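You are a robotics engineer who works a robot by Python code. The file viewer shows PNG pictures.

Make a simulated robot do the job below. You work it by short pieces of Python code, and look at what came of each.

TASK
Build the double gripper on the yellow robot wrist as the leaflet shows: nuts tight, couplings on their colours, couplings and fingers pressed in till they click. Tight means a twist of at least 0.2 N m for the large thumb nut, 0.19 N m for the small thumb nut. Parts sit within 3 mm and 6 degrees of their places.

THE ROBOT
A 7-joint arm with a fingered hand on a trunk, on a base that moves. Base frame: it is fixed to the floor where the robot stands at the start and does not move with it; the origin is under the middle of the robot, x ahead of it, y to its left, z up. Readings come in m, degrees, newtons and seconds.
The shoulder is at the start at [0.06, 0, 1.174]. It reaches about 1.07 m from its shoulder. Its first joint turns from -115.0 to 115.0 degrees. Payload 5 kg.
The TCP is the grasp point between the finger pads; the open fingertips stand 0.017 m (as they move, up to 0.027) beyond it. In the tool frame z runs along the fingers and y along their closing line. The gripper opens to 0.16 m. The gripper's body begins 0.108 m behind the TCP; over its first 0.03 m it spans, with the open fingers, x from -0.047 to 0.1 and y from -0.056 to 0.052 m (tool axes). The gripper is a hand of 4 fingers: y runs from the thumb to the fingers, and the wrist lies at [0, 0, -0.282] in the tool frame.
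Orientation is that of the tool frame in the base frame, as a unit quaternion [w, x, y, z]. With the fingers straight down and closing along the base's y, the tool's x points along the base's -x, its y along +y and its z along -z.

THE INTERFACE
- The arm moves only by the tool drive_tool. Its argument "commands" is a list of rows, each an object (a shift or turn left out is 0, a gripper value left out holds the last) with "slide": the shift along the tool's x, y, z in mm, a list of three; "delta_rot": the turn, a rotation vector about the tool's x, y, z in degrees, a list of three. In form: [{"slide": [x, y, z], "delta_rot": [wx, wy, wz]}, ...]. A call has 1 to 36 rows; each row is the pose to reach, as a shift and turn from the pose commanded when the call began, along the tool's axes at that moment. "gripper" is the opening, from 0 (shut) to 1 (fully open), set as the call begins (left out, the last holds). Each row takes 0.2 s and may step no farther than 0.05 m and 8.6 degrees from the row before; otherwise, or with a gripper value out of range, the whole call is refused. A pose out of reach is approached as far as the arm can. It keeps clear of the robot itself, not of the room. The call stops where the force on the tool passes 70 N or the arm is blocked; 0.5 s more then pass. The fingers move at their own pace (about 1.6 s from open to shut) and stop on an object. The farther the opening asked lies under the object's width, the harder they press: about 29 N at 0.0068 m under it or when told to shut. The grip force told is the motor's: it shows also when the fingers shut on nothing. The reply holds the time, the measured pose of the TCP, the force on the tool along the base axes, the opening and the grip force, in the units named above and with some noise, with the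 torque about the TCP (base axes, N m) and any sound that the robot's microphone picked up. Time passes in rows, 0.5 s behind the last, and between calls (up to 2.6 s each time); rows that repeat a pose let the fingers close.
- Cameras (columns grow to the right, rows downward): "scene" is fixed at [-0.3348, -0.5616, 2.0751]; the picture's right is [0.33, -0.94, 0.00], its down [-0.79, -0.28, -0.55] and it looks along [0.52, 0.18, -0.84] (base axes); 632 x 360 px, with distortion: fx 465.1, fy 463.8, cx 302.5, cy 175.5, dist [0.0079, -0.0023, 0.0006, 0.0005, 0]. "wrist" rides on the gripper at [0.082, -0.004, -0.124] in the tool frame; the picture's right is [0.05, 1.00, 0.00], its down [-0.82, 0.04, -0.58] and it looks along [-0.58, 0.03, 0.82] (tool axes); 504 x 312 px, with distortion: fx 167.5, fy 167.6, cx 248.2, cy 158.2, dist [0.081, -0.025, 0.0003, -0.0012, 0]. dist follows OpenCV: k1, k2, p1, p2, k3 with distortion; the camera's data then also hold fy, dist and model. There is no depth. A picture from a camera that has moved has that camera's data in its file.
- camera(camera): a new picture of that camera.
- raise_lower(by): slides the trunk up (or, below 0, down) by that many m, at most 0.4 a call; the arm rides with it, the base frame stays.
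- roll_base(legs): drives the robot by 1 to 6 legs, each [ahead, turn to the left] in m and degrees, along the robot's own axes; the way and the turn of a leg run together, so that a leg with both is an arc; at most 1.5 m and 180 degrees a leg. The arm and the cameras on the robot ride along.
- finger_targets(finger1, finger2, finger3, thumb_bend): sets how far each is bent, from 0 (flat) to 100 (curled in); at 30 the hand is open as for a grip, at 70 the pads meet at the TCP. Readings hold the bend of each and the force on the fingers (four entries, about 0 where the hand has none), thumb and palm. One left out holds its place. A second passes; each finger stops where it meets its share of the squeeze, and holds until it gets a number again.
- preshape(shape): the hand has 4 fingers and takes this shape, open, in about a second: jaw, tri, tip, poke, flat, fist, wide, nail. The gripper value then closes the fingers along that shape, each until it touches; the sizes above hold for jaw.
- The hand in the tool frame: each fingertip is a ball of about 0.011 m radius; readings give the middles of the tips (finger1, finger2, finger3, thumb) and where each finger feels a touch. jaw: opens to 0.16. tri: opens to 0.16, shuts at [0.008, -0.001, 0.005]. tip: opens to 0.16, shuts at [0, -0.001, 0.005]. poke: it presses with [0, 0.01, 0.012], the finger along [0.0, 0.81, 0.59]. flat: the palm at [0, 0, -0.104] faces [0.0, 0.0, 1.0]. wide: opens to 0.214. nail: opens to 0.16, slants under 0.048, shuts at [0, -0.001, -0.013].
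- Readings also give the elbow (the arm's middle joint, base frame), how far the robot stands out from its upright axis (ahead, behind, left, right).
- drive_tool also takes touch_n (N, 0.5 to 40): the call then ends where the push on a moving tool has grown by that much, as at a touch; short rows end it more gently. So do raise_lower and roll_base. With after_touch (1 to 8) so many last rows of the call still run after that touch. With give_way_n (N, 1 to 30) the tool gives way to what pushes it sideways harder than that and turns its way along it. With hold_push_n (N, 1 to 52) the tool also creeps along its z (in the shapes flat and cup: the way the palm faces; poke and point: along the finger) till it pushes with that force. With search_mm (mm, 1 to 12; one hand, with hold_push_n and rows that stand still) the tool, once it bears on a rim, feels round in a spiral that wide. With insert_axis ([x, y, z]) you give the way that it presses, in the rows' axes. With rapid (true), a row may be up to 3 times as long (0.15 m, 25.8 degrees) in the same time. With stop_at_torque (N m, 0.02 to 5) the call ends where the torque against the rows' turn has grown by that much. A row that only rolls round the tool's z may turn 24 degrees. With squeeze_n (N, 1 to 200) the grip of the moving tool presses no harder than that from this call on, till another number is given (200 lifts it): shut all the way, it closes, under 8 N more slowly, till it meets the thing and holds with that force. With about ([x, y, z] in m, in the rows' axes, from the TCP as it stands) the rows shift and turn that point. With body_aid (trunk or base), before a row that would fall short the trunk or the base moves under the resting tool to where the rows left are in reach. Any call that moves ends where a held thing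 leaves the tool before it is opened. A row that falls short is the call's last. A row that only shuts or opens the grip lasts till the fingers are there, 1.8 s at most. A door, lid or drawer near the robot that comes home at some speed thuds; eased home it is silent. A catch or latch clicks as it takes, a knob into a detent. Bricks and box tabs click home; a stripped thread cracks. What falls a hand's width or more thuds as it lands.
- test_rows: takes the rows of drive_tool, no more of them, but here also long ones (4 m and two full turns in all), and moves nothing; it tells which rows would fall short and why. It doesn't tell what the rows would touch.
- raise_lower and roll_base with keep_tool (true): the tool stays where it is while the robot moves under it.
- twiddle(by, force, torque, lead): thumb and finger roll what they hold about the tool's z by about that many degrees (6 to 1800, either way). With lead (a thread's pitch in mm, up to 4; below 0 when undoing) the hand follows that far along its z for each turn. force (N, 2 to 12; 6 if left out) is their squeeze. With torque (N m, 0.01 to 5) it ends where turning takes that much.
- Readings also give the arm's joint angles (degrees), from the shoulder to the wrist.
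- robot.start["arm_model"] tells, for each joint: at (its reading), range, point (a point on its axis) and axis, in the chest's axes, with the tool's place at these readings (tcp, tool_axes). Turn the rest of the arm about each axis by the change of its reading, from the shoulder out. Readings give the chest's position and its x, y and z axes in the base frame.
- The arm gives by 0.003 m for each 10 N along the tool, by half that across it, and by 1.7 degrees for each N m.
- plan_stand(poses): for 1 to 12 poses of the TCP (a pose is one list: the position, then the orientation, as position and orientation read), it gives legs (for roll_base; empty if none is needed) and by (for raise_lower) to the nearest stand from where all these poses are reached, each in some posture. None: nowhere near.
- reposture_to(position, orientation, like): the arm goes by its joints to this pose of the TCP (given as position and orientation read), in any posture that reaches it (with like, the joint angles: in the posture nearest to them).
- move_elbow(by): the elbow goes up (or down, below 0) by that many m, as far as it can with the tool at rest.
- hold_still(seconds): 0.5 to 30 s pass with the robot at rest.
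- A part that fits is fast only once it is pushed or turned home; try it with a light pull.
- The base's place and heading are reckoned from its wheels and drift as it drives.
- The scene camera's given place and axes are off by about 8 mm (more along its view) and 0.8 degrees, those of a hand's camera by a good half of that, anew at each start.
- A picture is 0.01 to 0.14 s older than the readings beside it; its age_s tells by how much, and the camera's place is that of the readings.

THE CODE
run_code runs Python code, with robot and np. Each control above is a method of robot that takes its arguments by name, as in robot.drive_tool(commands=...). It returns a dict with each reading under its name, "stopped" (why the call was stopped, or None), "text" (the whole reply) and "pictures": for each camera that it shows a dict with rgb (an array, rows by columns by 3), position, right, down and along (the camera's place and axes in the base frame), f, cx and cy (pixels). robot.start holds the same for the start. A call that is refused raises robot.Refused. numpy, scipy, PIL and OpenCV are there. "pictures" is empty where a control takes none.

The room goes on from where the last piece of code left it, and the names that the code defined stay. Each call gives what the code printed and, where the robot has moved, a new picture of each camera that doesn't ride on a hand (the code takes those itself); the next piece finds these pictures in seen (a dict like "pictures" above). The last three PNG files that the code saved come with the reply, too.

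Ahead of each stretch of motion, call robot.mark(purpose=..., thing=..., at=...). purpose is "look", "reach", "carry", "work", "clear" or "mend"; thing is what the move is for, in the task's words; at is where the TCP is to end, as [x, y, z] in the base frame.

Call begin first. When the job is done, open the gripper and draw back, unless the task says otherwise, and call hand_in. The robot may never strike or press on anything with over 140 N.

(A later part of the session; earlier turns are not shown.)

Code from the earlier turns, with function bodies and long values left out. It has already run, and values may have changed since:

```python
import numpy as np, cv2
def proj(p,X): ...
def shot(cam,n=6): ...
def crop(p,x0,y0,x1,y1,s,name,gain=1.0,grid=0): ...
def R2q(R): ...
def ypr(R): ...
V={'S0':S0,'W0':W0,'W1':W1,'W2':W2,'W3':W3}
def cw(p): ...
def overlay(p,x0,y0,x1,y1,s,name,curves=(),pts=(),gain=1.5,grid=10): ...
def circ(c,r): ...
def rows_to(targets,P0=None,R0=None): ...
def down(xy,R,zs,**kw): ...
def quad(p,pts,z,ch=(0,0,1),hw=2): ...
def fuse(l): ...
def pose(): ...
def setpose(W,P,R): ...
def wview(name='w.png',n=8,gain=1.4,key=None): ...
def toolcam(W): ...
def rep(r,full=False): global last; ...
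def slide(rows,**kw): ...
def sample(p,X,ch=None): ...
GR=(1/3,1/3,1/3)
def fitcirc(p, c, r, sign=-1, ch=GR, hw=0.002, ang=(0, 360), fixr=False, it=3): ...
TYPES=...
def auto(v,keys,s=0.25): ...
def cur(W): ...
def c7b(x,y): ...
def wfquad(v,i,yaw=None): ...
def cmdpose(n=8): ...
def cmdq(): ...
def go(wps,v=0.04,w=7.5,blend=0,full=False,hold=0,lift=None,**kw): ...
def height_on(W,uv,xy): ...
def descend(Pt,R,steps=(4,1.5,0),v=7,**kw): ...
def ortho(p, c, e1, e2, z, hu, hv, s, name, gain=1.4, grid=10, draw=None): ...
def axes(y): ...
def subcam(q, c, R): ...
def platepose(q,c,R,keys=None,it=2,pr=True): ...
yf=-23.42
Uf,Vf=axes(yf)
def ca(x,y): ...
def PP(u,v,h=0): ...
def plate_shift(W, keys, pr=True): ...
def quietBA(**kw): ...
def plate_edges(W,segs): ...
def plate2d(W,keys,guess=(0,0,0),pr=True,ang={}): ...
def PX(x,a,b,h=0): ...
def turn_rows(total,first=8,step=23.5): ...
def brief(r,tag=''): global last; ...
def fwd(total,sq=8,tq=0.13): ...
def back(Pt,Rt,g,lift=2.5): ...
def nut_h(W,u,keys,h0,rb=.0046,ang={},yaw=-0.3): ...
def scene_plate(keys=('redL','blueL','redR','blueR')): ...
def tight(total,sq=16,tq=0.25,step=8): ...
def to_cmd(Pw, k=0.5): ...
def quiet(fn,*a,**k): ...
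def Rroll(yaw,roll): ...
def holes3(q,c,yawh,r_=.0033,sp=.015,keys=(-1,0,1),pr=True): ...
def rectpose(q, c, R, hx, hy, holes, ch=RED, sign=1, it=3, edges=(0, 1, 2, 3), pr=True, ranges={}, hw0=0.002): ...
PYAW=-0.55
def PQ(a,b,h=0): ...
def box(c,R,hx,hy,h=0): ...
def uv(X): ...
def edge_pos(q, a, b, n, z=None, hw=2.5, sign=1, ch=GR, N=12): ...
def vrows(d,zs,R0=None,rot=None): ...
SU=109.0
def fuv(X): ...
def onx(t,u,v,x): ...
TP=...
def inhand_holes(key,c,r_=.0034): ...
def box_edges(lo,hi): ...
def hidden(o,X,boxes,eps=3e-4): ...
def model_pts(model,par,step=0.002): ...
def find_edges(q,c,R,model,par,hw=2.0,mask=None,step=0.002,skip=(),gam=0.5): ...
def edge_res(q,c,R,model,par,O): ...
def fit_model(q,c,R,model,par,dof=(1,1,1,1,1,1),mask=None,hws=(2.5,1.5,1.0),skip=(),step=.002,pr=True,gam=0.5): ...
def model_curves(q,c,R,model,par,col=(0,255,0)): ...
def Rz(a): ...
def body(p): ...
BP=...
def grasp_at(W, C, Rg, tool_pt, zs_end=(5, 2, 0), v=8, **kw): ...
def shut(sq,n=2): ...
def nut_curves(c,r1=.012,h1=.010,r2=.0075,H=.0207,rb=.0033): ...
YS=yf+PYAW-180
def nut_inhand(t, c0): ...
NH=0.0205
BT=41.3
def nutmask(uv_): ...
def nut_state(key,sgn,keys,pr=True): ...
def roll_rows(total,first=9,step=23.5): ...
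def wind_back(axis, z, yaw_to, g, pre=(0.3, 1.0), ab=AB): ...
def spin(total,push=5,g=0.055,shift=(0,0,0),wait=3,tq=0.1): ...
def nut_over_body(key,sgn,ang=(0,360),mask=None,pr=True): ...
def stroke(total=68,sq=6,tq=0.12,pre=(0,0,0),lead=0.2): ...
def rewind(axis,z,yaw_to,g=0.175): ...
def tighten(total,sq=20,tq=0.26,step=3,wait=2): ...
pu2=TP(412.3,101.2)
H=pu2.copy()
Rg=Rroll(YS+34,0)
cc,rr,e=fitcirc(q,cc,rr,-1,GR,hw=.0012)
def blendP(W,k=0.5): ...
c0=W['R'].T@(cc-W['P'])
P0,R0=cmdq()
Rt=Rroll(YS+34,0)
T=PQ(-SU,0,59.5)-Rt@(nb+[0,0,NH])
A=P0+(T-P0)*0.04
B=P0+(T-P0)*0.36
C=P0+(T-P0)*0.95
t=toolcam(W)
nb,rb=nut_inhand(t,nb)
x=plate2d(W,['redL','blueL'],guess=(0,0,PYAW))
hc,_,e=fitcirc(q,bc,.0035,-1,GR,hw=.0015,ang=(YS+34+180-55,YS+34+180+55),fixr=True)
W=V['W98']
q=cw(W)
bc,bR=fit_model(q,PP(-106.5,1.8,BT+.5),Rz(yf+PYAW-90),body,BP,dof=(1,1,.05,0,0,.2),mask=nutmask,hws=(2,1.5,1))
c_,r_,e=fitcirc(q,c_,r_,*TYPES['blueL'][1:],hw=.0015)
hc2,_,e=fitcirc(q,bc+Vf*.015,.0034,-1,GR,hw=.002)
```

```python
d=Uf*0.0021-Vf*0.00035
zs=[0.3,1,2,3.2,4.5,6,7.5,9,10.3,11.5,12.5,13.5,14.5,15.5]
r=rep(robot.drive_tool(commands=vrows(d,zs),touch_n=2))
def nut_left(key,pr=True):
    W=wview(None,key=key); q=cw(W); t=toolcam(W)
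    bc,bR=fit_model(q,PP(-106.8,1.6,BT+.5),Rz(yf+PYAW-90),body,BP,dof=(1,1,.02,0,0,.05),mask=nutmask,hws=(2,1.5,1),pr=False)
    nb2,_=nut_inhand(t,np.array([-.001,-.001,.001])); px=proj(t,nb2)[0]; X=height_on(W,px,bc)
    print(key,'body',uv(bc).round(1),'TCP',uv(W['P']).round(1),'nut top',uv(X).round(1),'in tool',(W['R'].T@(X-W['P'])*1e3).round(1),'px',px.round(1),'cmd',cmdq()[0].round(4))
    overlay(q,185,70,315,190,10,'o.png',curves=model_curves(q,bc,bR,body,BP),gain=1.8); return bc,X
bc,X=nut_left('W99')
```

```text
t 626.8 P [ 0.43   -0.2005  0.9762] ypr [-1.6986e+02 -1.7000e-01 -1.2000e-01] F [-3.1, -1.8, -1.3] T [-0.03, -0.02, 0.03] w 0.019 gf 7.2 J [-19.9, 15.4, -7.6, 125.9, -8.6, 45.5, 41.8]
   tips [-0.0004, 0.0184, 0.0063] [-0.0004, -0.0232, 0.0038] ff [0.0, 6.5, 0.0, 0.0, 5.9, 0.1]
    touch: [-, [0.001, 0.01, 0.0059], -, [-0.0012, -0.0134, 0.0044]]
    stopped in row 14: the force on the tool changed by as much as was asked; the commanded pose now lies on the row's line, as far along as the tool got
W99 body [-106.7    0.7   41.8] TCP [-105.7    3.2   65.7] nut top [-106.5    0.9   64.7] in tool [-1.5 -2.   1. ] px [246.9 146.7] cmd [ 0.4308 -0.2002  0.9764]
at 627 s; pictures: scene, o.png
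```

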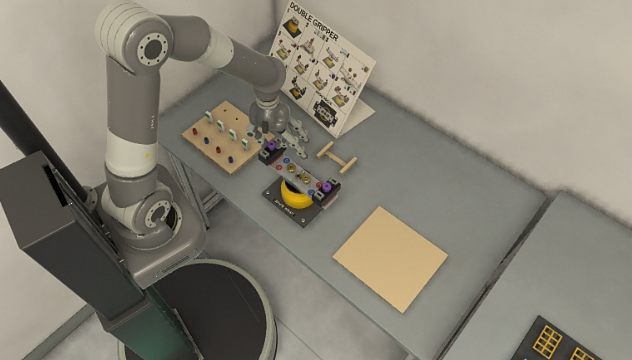

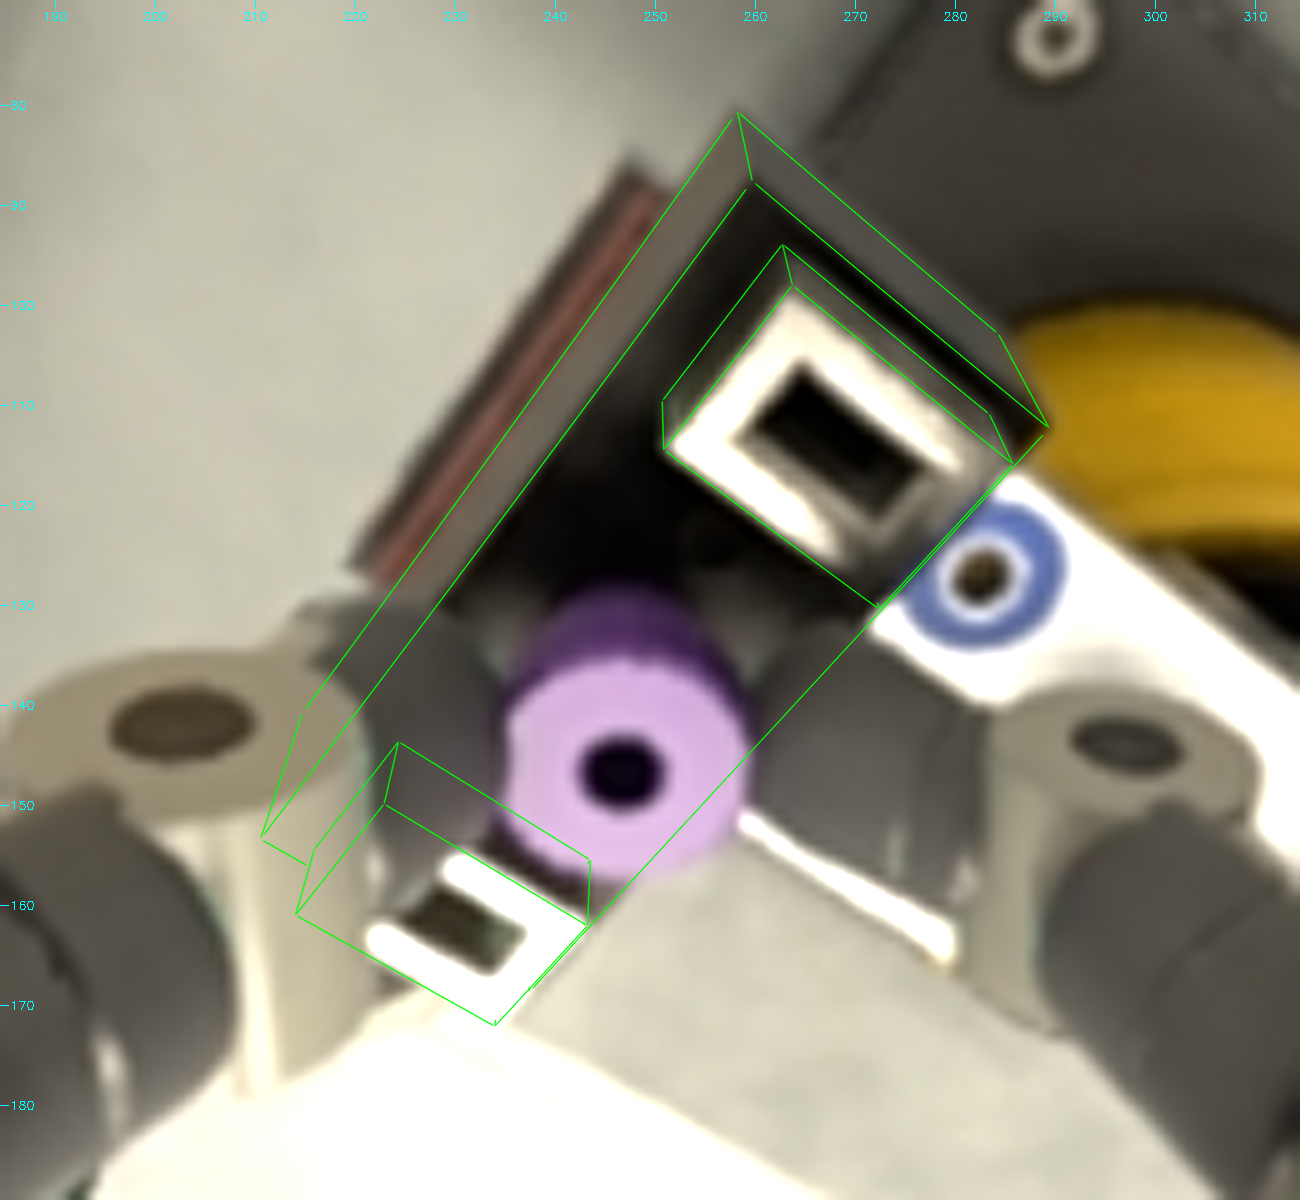

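```python
robot.mark(purpose='work',thing='second small thumb nut',at=[0.429,-0.1995,0.973])
AB=np.array([-0.0013,-0.0019,0])
rows=[{'slide':[-0.7,0.2,0]}]+[{'slide':[-0.7,0.2,0],'delta_rot':[0,0,a]} for a in(12,35,58,68)]
r=brief(robot.drive_tool(commands=rows,about=AB.tolist(),stop_at_torque=0.13),'fwd'); turned=68
AB=np.array([-0.0004,-0.0011,0]); SL=np.array([0.4285,-0.1987,0]); zN=0.9768
for i in range(3):
    if r['stopped']: break
    zN-=0.0002; r=rewind(SL,zN,YS+35); r=stroke(70,sq=7,lead=0,tq=0.1); turned+=70
bc,X=nut_left('W100'); print(turned)
```

```text
fwd t 628.1 [ 0.4274 -0.201   0.9765] yaw 121.82 F [0.6, 1.6, -1.9] T [0.03, -0.01, 0.01] w 0.0181 ff 5.0 6.6 J -31.0 -20.2 104.9 [None, [-0.0004, 0.009, 0.0053], None, [-0.0017, -0.0126, 0.004]] []
back t 630.4 [ 0.431  -0.2004  0.9774] yaw -168.62 F [0.1, 1.1, 0.1] T [0.0, 0.01, -0.03] w 0.0276 ff 0.0 0.1 J -19.5 -7.3 40.6  []
fwd t 632.5 [ 0.4274 -0.2     0.9771] yaw 120.81 F [1.1, -1.8, 0.5] T [0.0, 0.01, 0.05] w 0.0192 ff 6.6 6.7 J -31.0 -20.0 106.2 [None, [-0.0012, 0.0113, 0.0057], None, [0.0003, -0.0124, 0.0034]] []
back t 634.7 [ 0.4296 -0.2     0.9759] yaw -168.97 F [0.0, 0.2, -0.5] T [0.01, 0.01, 0.0] w 0.0266 ff 0.1 0.0 J -19.7 -7.2 41.7  []
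fwd t 636.8 [ 0.4282 -0.1996  0.976 ] yaw 120.75 F [2.6, 0.9, -0.1] T [0.01, 0.01, 0.02] w 0.0174 ff 5.9 8.3 J -31.1 -19.9 106.6 [None, [0.0012, 0.0116, 0.006], None, [-0.0004, -0.0121, 0.0041]] []
back t 639.1 [ 0.4302 -0.2002  0.9772] yaw -168.53 F [0.0, 0.2, 0.1] T [0.0, -0.03, 0.0] w 0.0258 ff 0.1 0.1 J -19.3 -7.0 41.1  []
fwd t 641.1 [ 0.4293 -0.2005  0.9763] yaw 120.74 F [1.5, 1.1, 0.0] T [0.02, 0.01, 0.01] w 0.0175 ff 6.4 8.7 J -30.7 -19.6 106.5 [None, [-0.0018, 0.0114, 0.0054], None, [0.0012, -0.0135, 0.0051]] []
W100 body [-106.2    2.1   41.8] TCP [-105.3    2.5   65.8] nut top [-106.6    2.4   64.8] in tool [-0.9 -0.9  1. ] px [248.1 146.2] cmd [ 0.4279 -0.1996  0.9764]
278
at 641 s; pictures: scene, o.png
```

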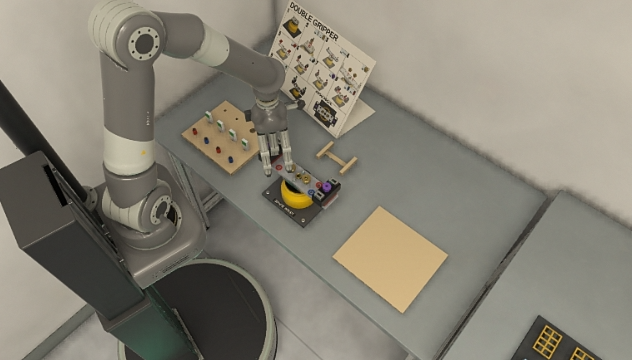

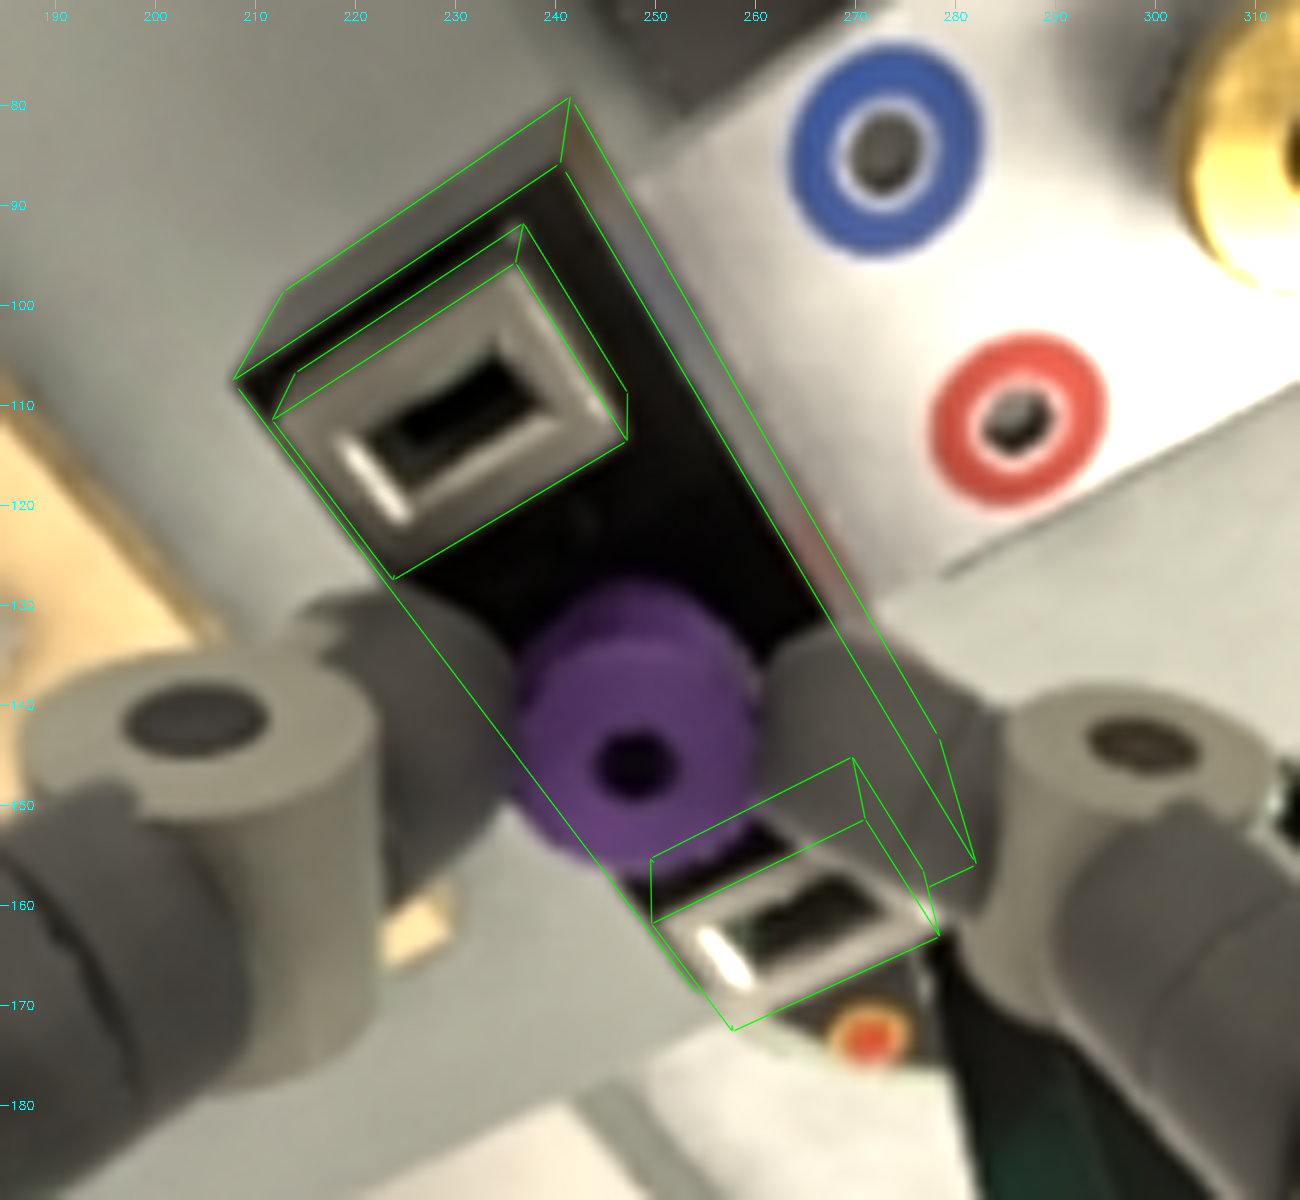

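```python
SL=np.array([0.4289,-0.1985,0])
for i in range(20):
    zN=max(zN-0.00019,0.9728); h=34 if i<8 else 32.5
    r=rewind(SL,zN,YS+h)
    if r['stopped']: break
    r=stroke(2*h,sq=9,lead=0,tq=0.1); turned+=2*h
    if r['stopped'] or r['ft_torque'][2]>0.075: break
bc,X=nut_left('W101'); print(turned)
```

```text
back t 643.4 [ 0.43   -0.2     0.9753] yaw -169.66 F [0.6, 0.1, 0.2] T [-0.01, -0.05, 0.0] w 0.027 ff 0.0 0.1 J -19.4 -6.9 42.6  []
fwd t 645.5 [ 0.4276 -0.2005  0.9749] yaw 121.79 F [-1.3, 0.1, 0.8] T [-0.05, 0.04, 0.01] w 0.0176 ff 8.6 7.9 J -30.5 -19.3 105.9 [None, [0.0, 0.0103, 0.0063], None, [-0.001, -0.0123, 0.0036]] []
back t 648.4 [ 0.43   -0.2013  0.9756] yaw -169.75 F [-0.1, 0.3, 0.2] T [0.02, -0.02, -0.03] w 0.0253 ff 0.0 0.1 J -18.8 -6.7 41.9  []
fwd t 650.6 [ 0.4285 -0.2003  0.9753] yaw 122.03 F [-0.3, -0.3, 1.2] T [0.0, 0.0, 0.02] w 0.0177 ff 7.4 7.6 J -30.2 -19.0 105.4 [None, [-0.0017, 0.0127, 0.0072], None, [-0.0008, -0.0138, 0.0037]] []
back t 652.9 [ 0.4303 -0.1999  0.9759] yaw -169.84 F [0.6, -0.7, 0.1] T [-0.01, -0.02, 0.03] w 0.0269 ff 0.1 0.1 J -18.9 -6.6 42.3  []
fwd t 655.1 [ 0.4288 -0.1999  0.976 ] yaw 121.7 F [-0.6, 0.6, 0.5] T [0.0, -0.01, 0.01] w 0.0171 ff 8.4 8.6 J -30.1 -19.0 105.7 [None, [0.0001, 0.0108, 0.0062], None, [0.0004, -0.0124, 0.0043]] []
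back t 657.5 [ 0.4301 -0.2002  0.9753] yaw -169.78 F [0.0, -1.0, 0.3] T [-0.01, -0.01, 0.02] w 0.0258 ff 0.0 0.0 J -18.8 -6.4 42.7  []
fwd t 659.6 [ 0.4286 -0.2001  0.974 ] yaw 121.31 F [2.9, -0.5, 0.6] T [-0.02, 0.0, 0.04] w 0.0193 ff 7.4 9.7 J -30.1 -19.0 106.2 [None, [-0.0019, 0.0111, 0.0056], None, [-0.0016, -0.0129, 0.0041]] []
back t 661.9 [ 0.431  -0.201   0.9748] yaw -169.85 F [0.2, 0.4, -0.1] T [0.04, 0.03, 0.0] w 0.0264 ff 0.0 0.0 J -18.4 -6.2 42.1  []
fwd t 664.0 [ 0.4285 -0.2008  0.9748] yaw 121.92 F [1.4, 0.1, 0.1] T [0.02, 0.02, 0.05] w 0.0167 ff 7.4 9.4 J -29.7 -18.7 105.4 [None, [0.0007, 0.011, 0.0058], None, [0.0006, -0.012, 0.0048]] []
back t 666.4 [ 0.4302 -0.2003  0.9732] yaw -169.92 F [-0.1, 0.5, -0.3] T [0.0, 0.01, -0.02] w 0.0282 ff 0.1 0.1 J -18.6 -6.2 42.9  []
fwd t 668.6 [ 0.4286 -0.2008  0.9738] yaw 122.0 F [0.1, -0.4, -0.5] T [-0.02, 0.02, 0.03] w 0.0181 ff 8.0 7.4 J -29.8 -18.6 105.6 [None, [-0.0013, 0.0109, 0.008], None, [-0.0009, -0.0134, 0.0043]] []
back t 670.9 [ 0.4293 -0.2005  0.9753] yaw -169.96 F [0.2, 0.0, -0.3] T [0.0, 0.0, 0.01] w 0.0295 ff 0.0 0.1 J -18.4 -6.1 42.6  []
fwd t 673.2 [ 0.4278 -0.2008  0.9751] yaw 121.85 F [0.3, 0.6, 0.6] T [-0.03, 0.02, 0.03] w 0.0194 ff 7.8 8.0 J -29.6 -18.5 105.9 [None, [-0.0003, 0.0101, 0.0063], None, [0.0004, -0.0119, 0.0038]] []
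back t 675.6 [ 0.4303 -0.1994  0.9756] yaw -169.97 F [-0.9, -0.1, 0.8] T [-0.01, -0.02, -0.01] w 0.0282 ff 0.0 0.0 J -18.4 -5.9 42.9  []
fwd t 677.7 [ 0.4291 -0.2004  0.9745] yaw 121.71 F [0.3, -1.8, 0.5] T [0.0, -0.02, 0.07] w 0.0206 ff 8.3 7.8 J -29.7 -18.4 106.2 [None, [0.0002, 0.0124, 0.0062], None, [-0.001, -0.0125, 0.0036]] []
back t 680.0 [ 0.4294 -0.1999  0.9747] yaw -171.41 F [0.0, -0.1, -0.6] T [0.03, 0.01, 0.01] w 0.0274 ff 0.0 0.0 J -18.2 -6.0 43.7  []
fwd t 682.1 [ 0.4294 -0.2001  0.974 ] yaw 123.06 F [-0.4, 0.1, -0.5] T [0.0, 0.04, -0.01] w 0.0188 ff 8.1 7.9 J -29.3 -18.0 104.7 [None, [-0.0013, 0.0108, 0.006], None, [0.0014, -0.0119, 0.0036]] []
back t 684.4 [ 0.4305 -0.1987  0.9748] yaw -171.25 F [-0.5, 0.2, 0.1] T [0.0, 0.01, -0.02] w 0.026 ff 0.1 0.0 J -18.6 -6.0 44.2  []
fwd t 686.3 [ 0.4286 -0.2     0.9749] yaw 123.41 F [-0.1, -0.3, 0.3] T [0.0, 0.04, 0.02] w 0.0185 ff 8.2 8.0 J -29.4 -18.1 104.6 [None, [0.0004, 0.0117, 0.0064], None, [-0.0012, -0.0125, 0.0037]] []
back t 688.5 [ 0.4304 -0.2004  0.9744] yaw -171.16 F [0.1, 0.7, -1.2] T [0.01, -0.02, 0.02] w 0.0256 ff 0.0 0.0 J -18.4 -6.0 43.9  []
fwd t 690.6 [ 0.4285 -0.2002  0.974 ] yaw 123.25 F [0.1, 0.0, 0.2] T [-0.01, 0.04, 0.01] w 0.0181 ff 8.5 8.6 J -29.5 -18.1 104.9 [None, [-0.0024, 0.0114, 0.0053], None, [0.0009, -0.0126, 0.0042]] []
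back t 693.1 [ 0.4295 -0.1997  0.9729] yaw -171.28 F [-0.7, -0.2, -0.2] T [-0.01, 0.01, 0.02] w 0.0284 ff 0.1 0.1 J -18.4 -6.0 44.3  []
fwd t 695.1 [ 0.4286 -0.2003  0.9738] yaw 123.35 F [-1.2, 0.3, -0.1] T [0.0, 0.01, 0.02] w 0.0193 ff 7.4 7.0 J -29.4 -18.1 104.8 [None, [0.0019, 0.0101, 0.0066], None, [-0.0009, -0.0124, 0.0037]] []
back t 697.4 [ 0.4308 -0.2006  0.9737] yaw -171.2 F [-0.2, -0.5, -0.7] T [0.0, 0.0, -0.01] w 0.0265 ff 0.0 0.0 J -18.4 -5.9 44.1  []
fwd t 699.1 [ 0.4283 -0.2009  0.9724] yaw 123.44 F [-0.6, -1.9, -0.4] T [0.02, 0.01, 0.05] w 0.0198 ff 8.7 7.4 J -29.1 -18.0 104.2 [None, [-0.0007, 0.0111, 0.0055], None, [-0.0032, -0.013, 0.0038]] []
back t 701.4 [ 0.4304 -0.2     0.9738] yaw -171.14 F [1.3, 0.1, -0.3] T [0.03, 0.04, 0.0] w 0.0274 ff 0.1 0.1 J -18.1 -5.8 43.6  []
fwd t 703.5 [ 0.429  -0.1999  0.9734] yaw 123.49 F [1.8, 1.3, 0.2] T [0.03, -0.03, 0.01] w 0.018 ff 7.1 9.6 J -29.3 -18.0 104.4 [None, [0.0004, 0.0109, 0.0059], None, [0.0011, -0.0116, 0.0046]] []
back t 705.7 [ 0.4295 -0.2005  0.9745] yaw -171.11 F [0.2, 0.1, -0.8] T [-0.02, 0.04, -0.01] w 0.028 ff 0.0 0.0 J -18.4 -5.9 44.3  []
fwd t 707.8 [ 0.4288 -0.1997  0.9738] yaw 123.56 F [-0.3, -1.0, -0.1] T [-0.01, 0.06, 0.03] w 0.021 ff 6.9 6.2 J -29.1 -17.9 104.2 [None, [0.0013, 0.0101, 0.0062], None, [-0.0009, -0.0135, 0.0022]] []
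back t 710.1 [ 0.4295 -0.1997  0.9734] yaw -171.19 F [-0.7, 1.0, -0.9] T [0.02, -0.03, -0.03] w 0.0275 ff 0.0 0.1 J -18.7 -6.0 44.7  []
fwd t 712.6 [ 0.4287 -0.2008  0.9734] yaw 123.85 F [0.7, -0.8, 0.6] T [0.0, 0.0, -0.03] w 0.0205 ff 7.4 7.7 J -29.2 -17.9 104.2 [None, [-0.002, 0.011, 0.0056], None, [0.0009, -0.0125, 0.0036]] []
back t 715.5 [ 0.4306 -0.1997  0.9727] yaw -171.53 F [0.6, 0.3, 0.0] T [0.0, -0.01, 0.01] w 0.0264 ff 0.1 0.0 J -18.2 -5.9 44.0  []
fwd t 717.6 [ 0.4295 -0.2009  0.9717] yaw 123.28 F [-0.4, 0.3, -0.1] T [0.05, 0.01, 0.04] w 0.0176 ff 7.9 8.0 J -29.1 -17.9 104.2 [None, [0.0004, 0.0112, 0.0058], None, [-0.0005, -0.012, 0.0037]] []
back t 719.9 [ 0.4296 -0.2001  0.9727] yaw -171.33 F [-0.2, -0.4, 0.7] T [-0.02, 0.0, -0.01] w 0.027 ff 0.0 0.0 J -18.0 -5.8 43.9  []
fwd t 721.6 [ 0.4284 -0.2002  0.9723] yaw 123.22 F [0.4, -1.8, 0.1] T [-0.01, 0.04, 0.01] w 0.0187 ff 8.0 8.0 J -29.4 -18.1 104.8 [None, [-0.0001, 0.0106, 0.0064], None, [-0.0013, -0.0118, 0.0039]] []
back t 723.9 [ 0.4303 -0.2     0.972 ] yaw -171.3 F [-0.2, 0.0, 0.2] T [0.02, 0.02, 0.02] w 0.0266 ff 0.1 0.1 J -18.2 -5.8 44.3  []
fwd t 726.1 [ 0.4272 -0.2002  0.9718] yaw 123.67 F [0.0, 0.7, 0.3] T [-0.02, 0.0, 0.07] w 0.0185 ff 7.2 6.9 J -28.8 -17.8 103.8 [None, [-0.0019, 0.0113, 0.0063], None, [-0.0013, -0.0134, 0.0035]] []
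back t 728.4 [ 0.4306 -0.2007  0.9728] yaw -171.59 F [0.7, -0.2, 0.3] T [-0.03, 0.02, 0.02] w 0.0257 ff 0.0 0.0 J -18.5 -6.0 44.7  []
fwd t 730.8 [ 0.4293 -0.2029  0.9733] yaw 123.93 F [-0.1, -0.6, -0.2] T [0.01, -0.03, 0.25] w 0.0169 ff 10.4 12.6 J -29.0 -17.9 103.7 [None, [-0.0026, 0.0116, 0.0061], None, [0.003, -0.0156, 0.0071]] ['stopped in row 5: the torque grew by the amount asked; the commanded pose is now the measured one']
W101 body [-105.4    0.7   41.8] TCP [-103.2    3.4   62.8] nut top [-106.1    1.1   62.2] in tool [-3.6 -1.2  0.6] px [247.7 149. ] cmd [ 0.4298 -0.2015  0.9731]
1602.0
at 731 s; pictures: scene, o.png
```

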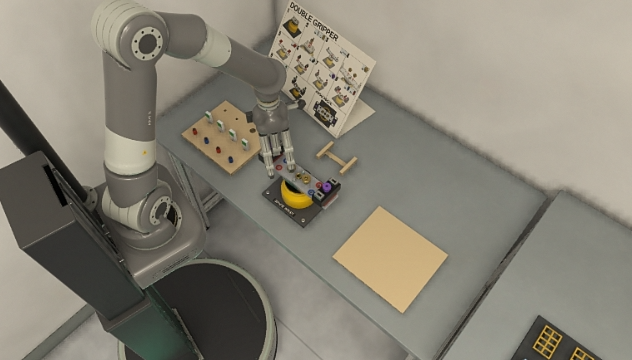

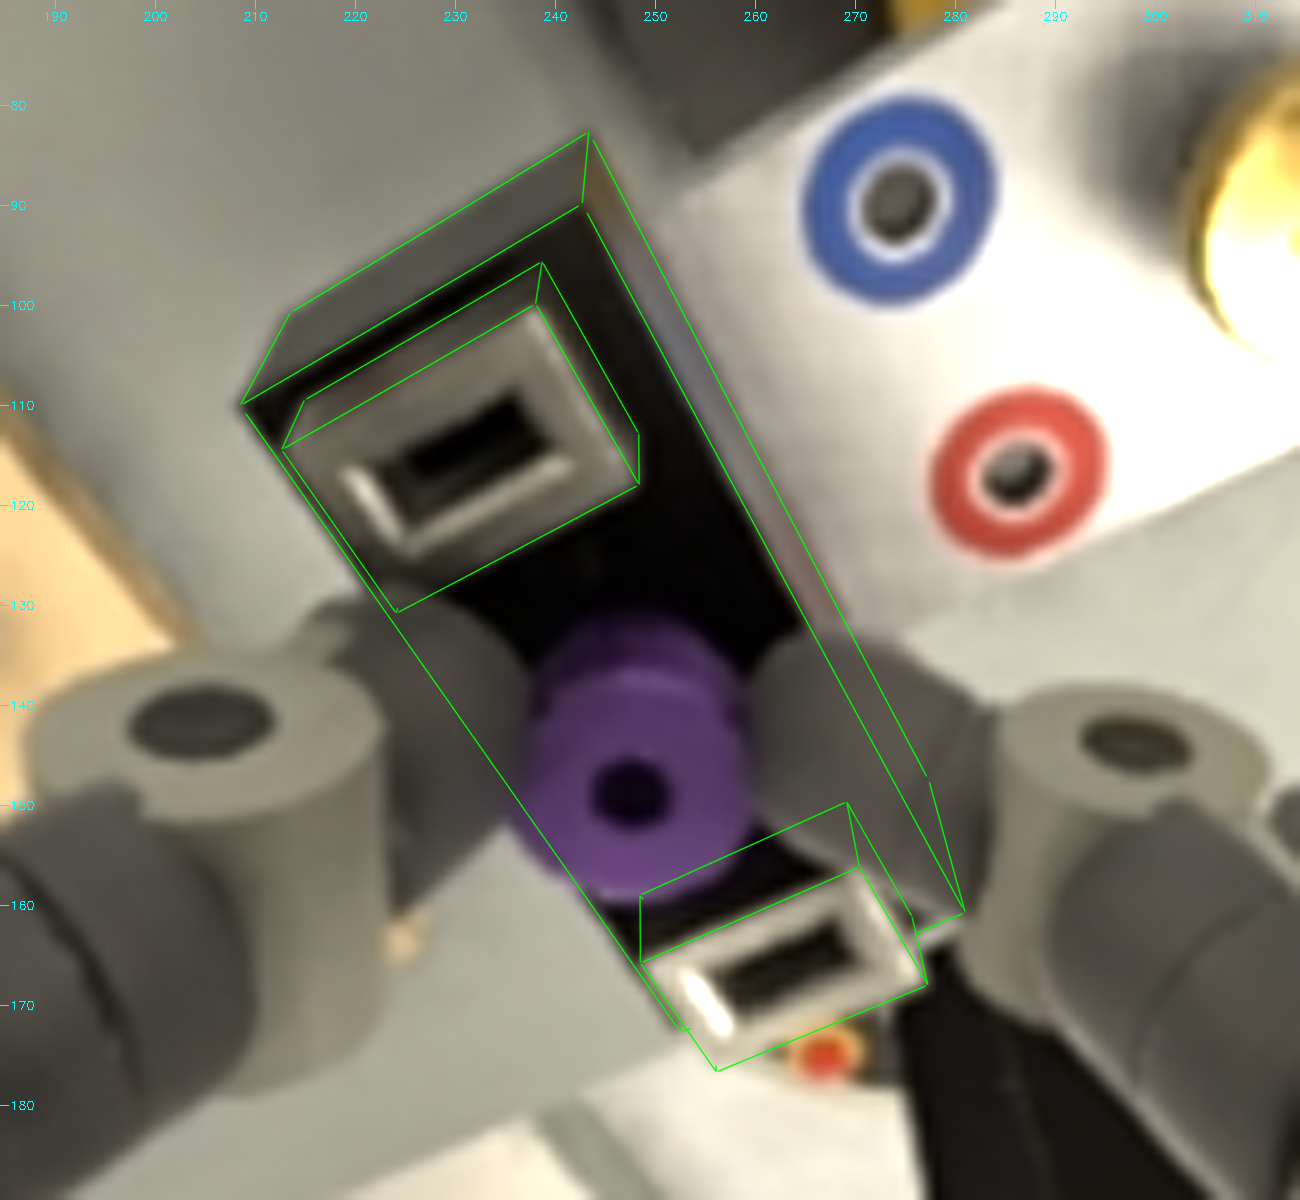

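```python
r=rewind(SL,0.9724,YS+25)
r=tighten(45,sq=22,tq=0.26,step=3,wait=1)
bc,X=nut_left('W102')
```

```text
back t 732.9 [ 0.4306 -0.2009  0.9721] yaw -178.79 F [-0.1, 0.2, -0.2] T [0.02, 0.0, 0.0] w 0.0266 ff 0.0 0.0 J -19.5 -7.2 51.4  []
tight t 739.0 [ 0.4293 -0.2017  0.971 ] yaw 136.43 F [3.0, -1.1, 0.2] T [-0.04, 0.03, 0.23] w 0.0184 ff 21.4 22.0 J -27.0 -15.6 92.5 [None, [-0.0005, 0.0106, 0.0057], None, [0.0011, -0.0114, 0.0026]] []
W102 body [-105.1    1.9   41.8] TCP [-104.2    3.    60.5] nut top [-105.6    2.    60.9] in tool [-1.4 -1.  -0.4] px [248.  147.5] cmd [ 0.4285 -0.1998  0.9726]
at 739 s; pictures: scene, o.png
```

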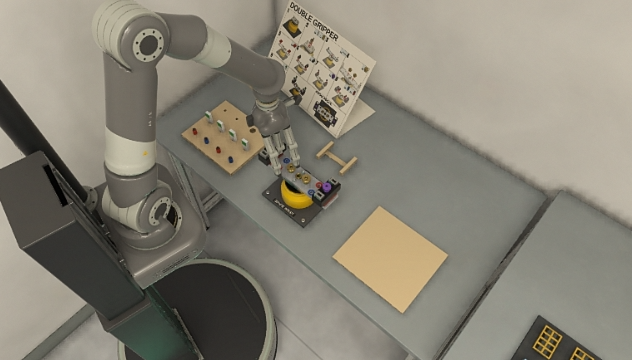

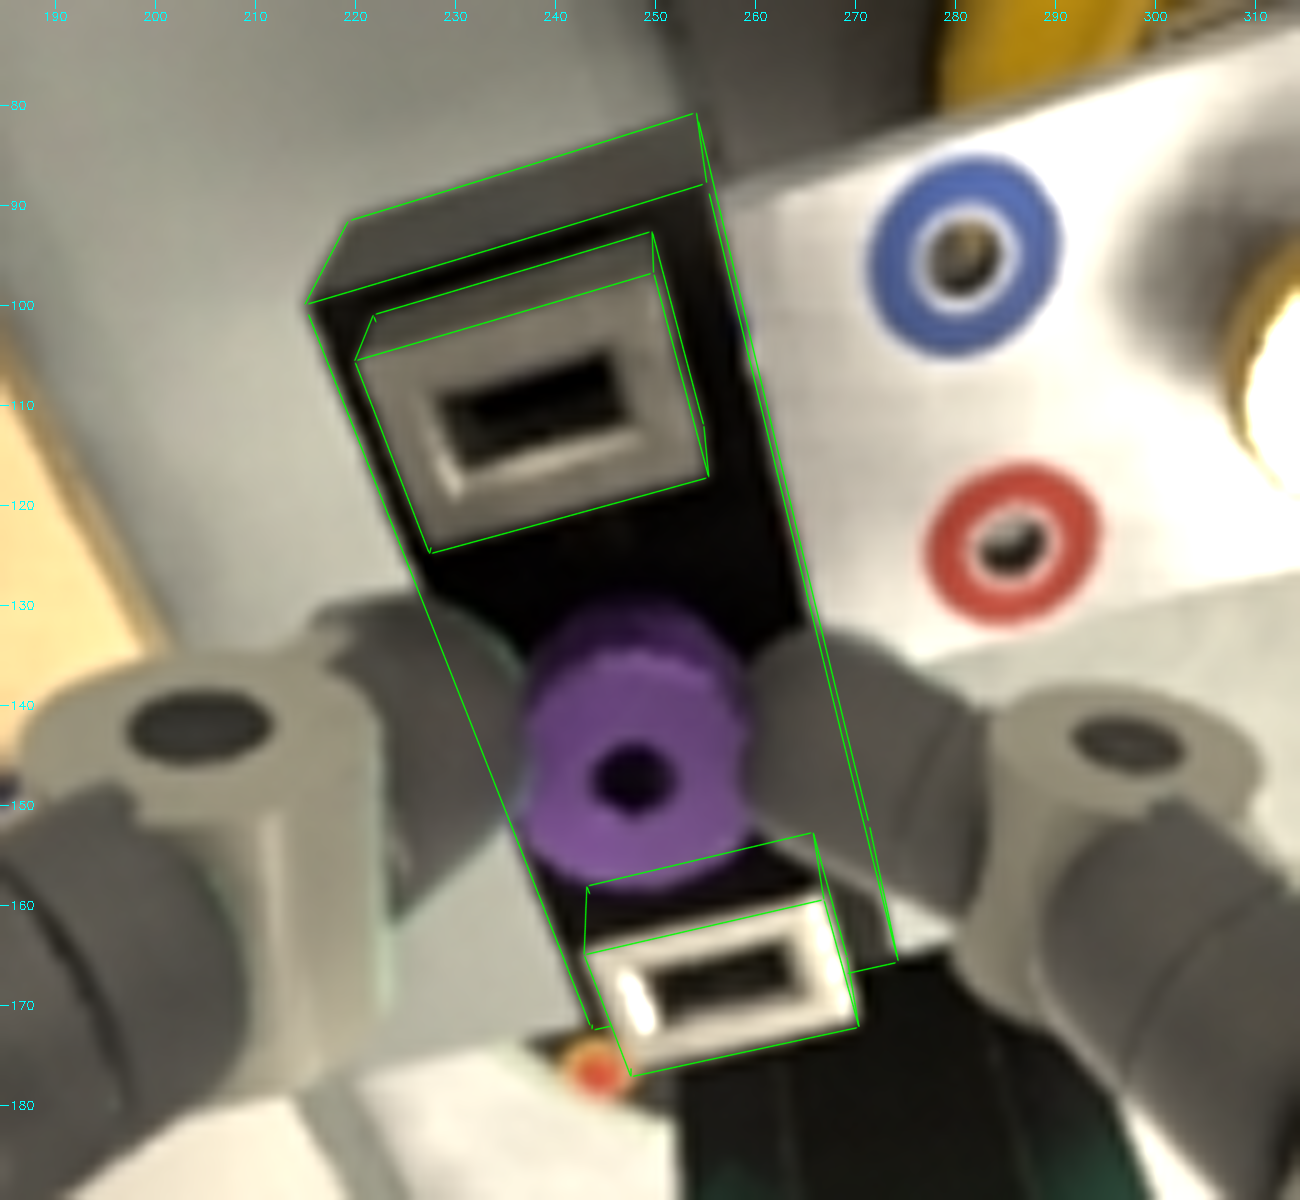

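```python
rows=[{'delta_rot':[0,0,1.2*(i+1)]} for i in range(6)]
r=brief(robot.drive_tool(commands=rows,stop_at_torque=0.09,about=AB.tolist()),'more')
r=brief(robot.hold_still(seconds=1.5),'hold')
print(r['text'][:400])
```

```text
more t 740.4 [ 0.4295 -0.2009  0.9713] yaw 129.36 F [3.4, -1.8, -1.3] T [-0.05, 0.05, 0.23] w 0.0184 ff 22.3 22.4 J -28.5 -17.0 99.4 [None, [-0.0012, 0.0108, 0.0059], None, [0.0007, -0.0132, 0.0042]] []
hold t 741.9 [ 0.4295 -0.2009  0.9713] yaw 129.36 F [2.7, -1.3, -0.1] T [-0.09, 0.02, 0.27] w 0.0184 ff 22.0 22.6 J -28.5 -17.0 99.4 [None, [-0.0003, 0.0114, 0.0058], None, [0.0004, -0.0128, 0.0043]] []
time: 741.9
position: [0.4288, -0.2004, 0.9714]
orientation: [0.004, 0.904, -0.428, 0.002]
ft_force: [2.7, -1.3, -0.1]
mean force: [2.95, -1.66, 0.24]
ft_torque: [-0.09, 0.02, 0.27]
grip_width: 0.0184
grip_force: 22.0
shape: tip
bend: [27.0, 67.0, 26.0, 65.0]
finger forces: [0.1, 22.0, 0.1, 0.1, 22.6, 0.0]
fingertips: [[0.0303, 0.0939, 0.0051], [0.0003, 0.0181, 0.006], [-0.03, 0.0965, 0.0043], [0.
at 742 s; pictures: scene
```

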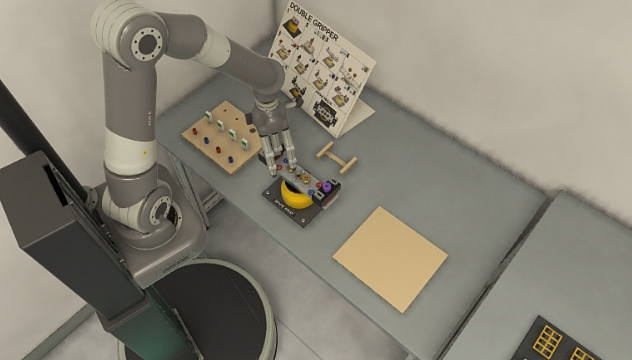

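```python
print(last['time'],pose()[0].round(4),ypr(pose()[1]),last['grip_width'])
W=wview('w.png',key='W103',gain=1.4)
crop(V['W98'],20,0,190,90,10,'o.png',gain=1.5,grid=10)
S=shot('scene',8); V['S103']=S
crop(S,180,95,280,180,14,'s.png',gain=1.3,grid=10);
```

```text
741.9 [ 0.4295 -0.2009  0.9713] [129.36   0.3    0.26] 0.0184
at 742 s; pictures: w.png, o.png, s.png
```

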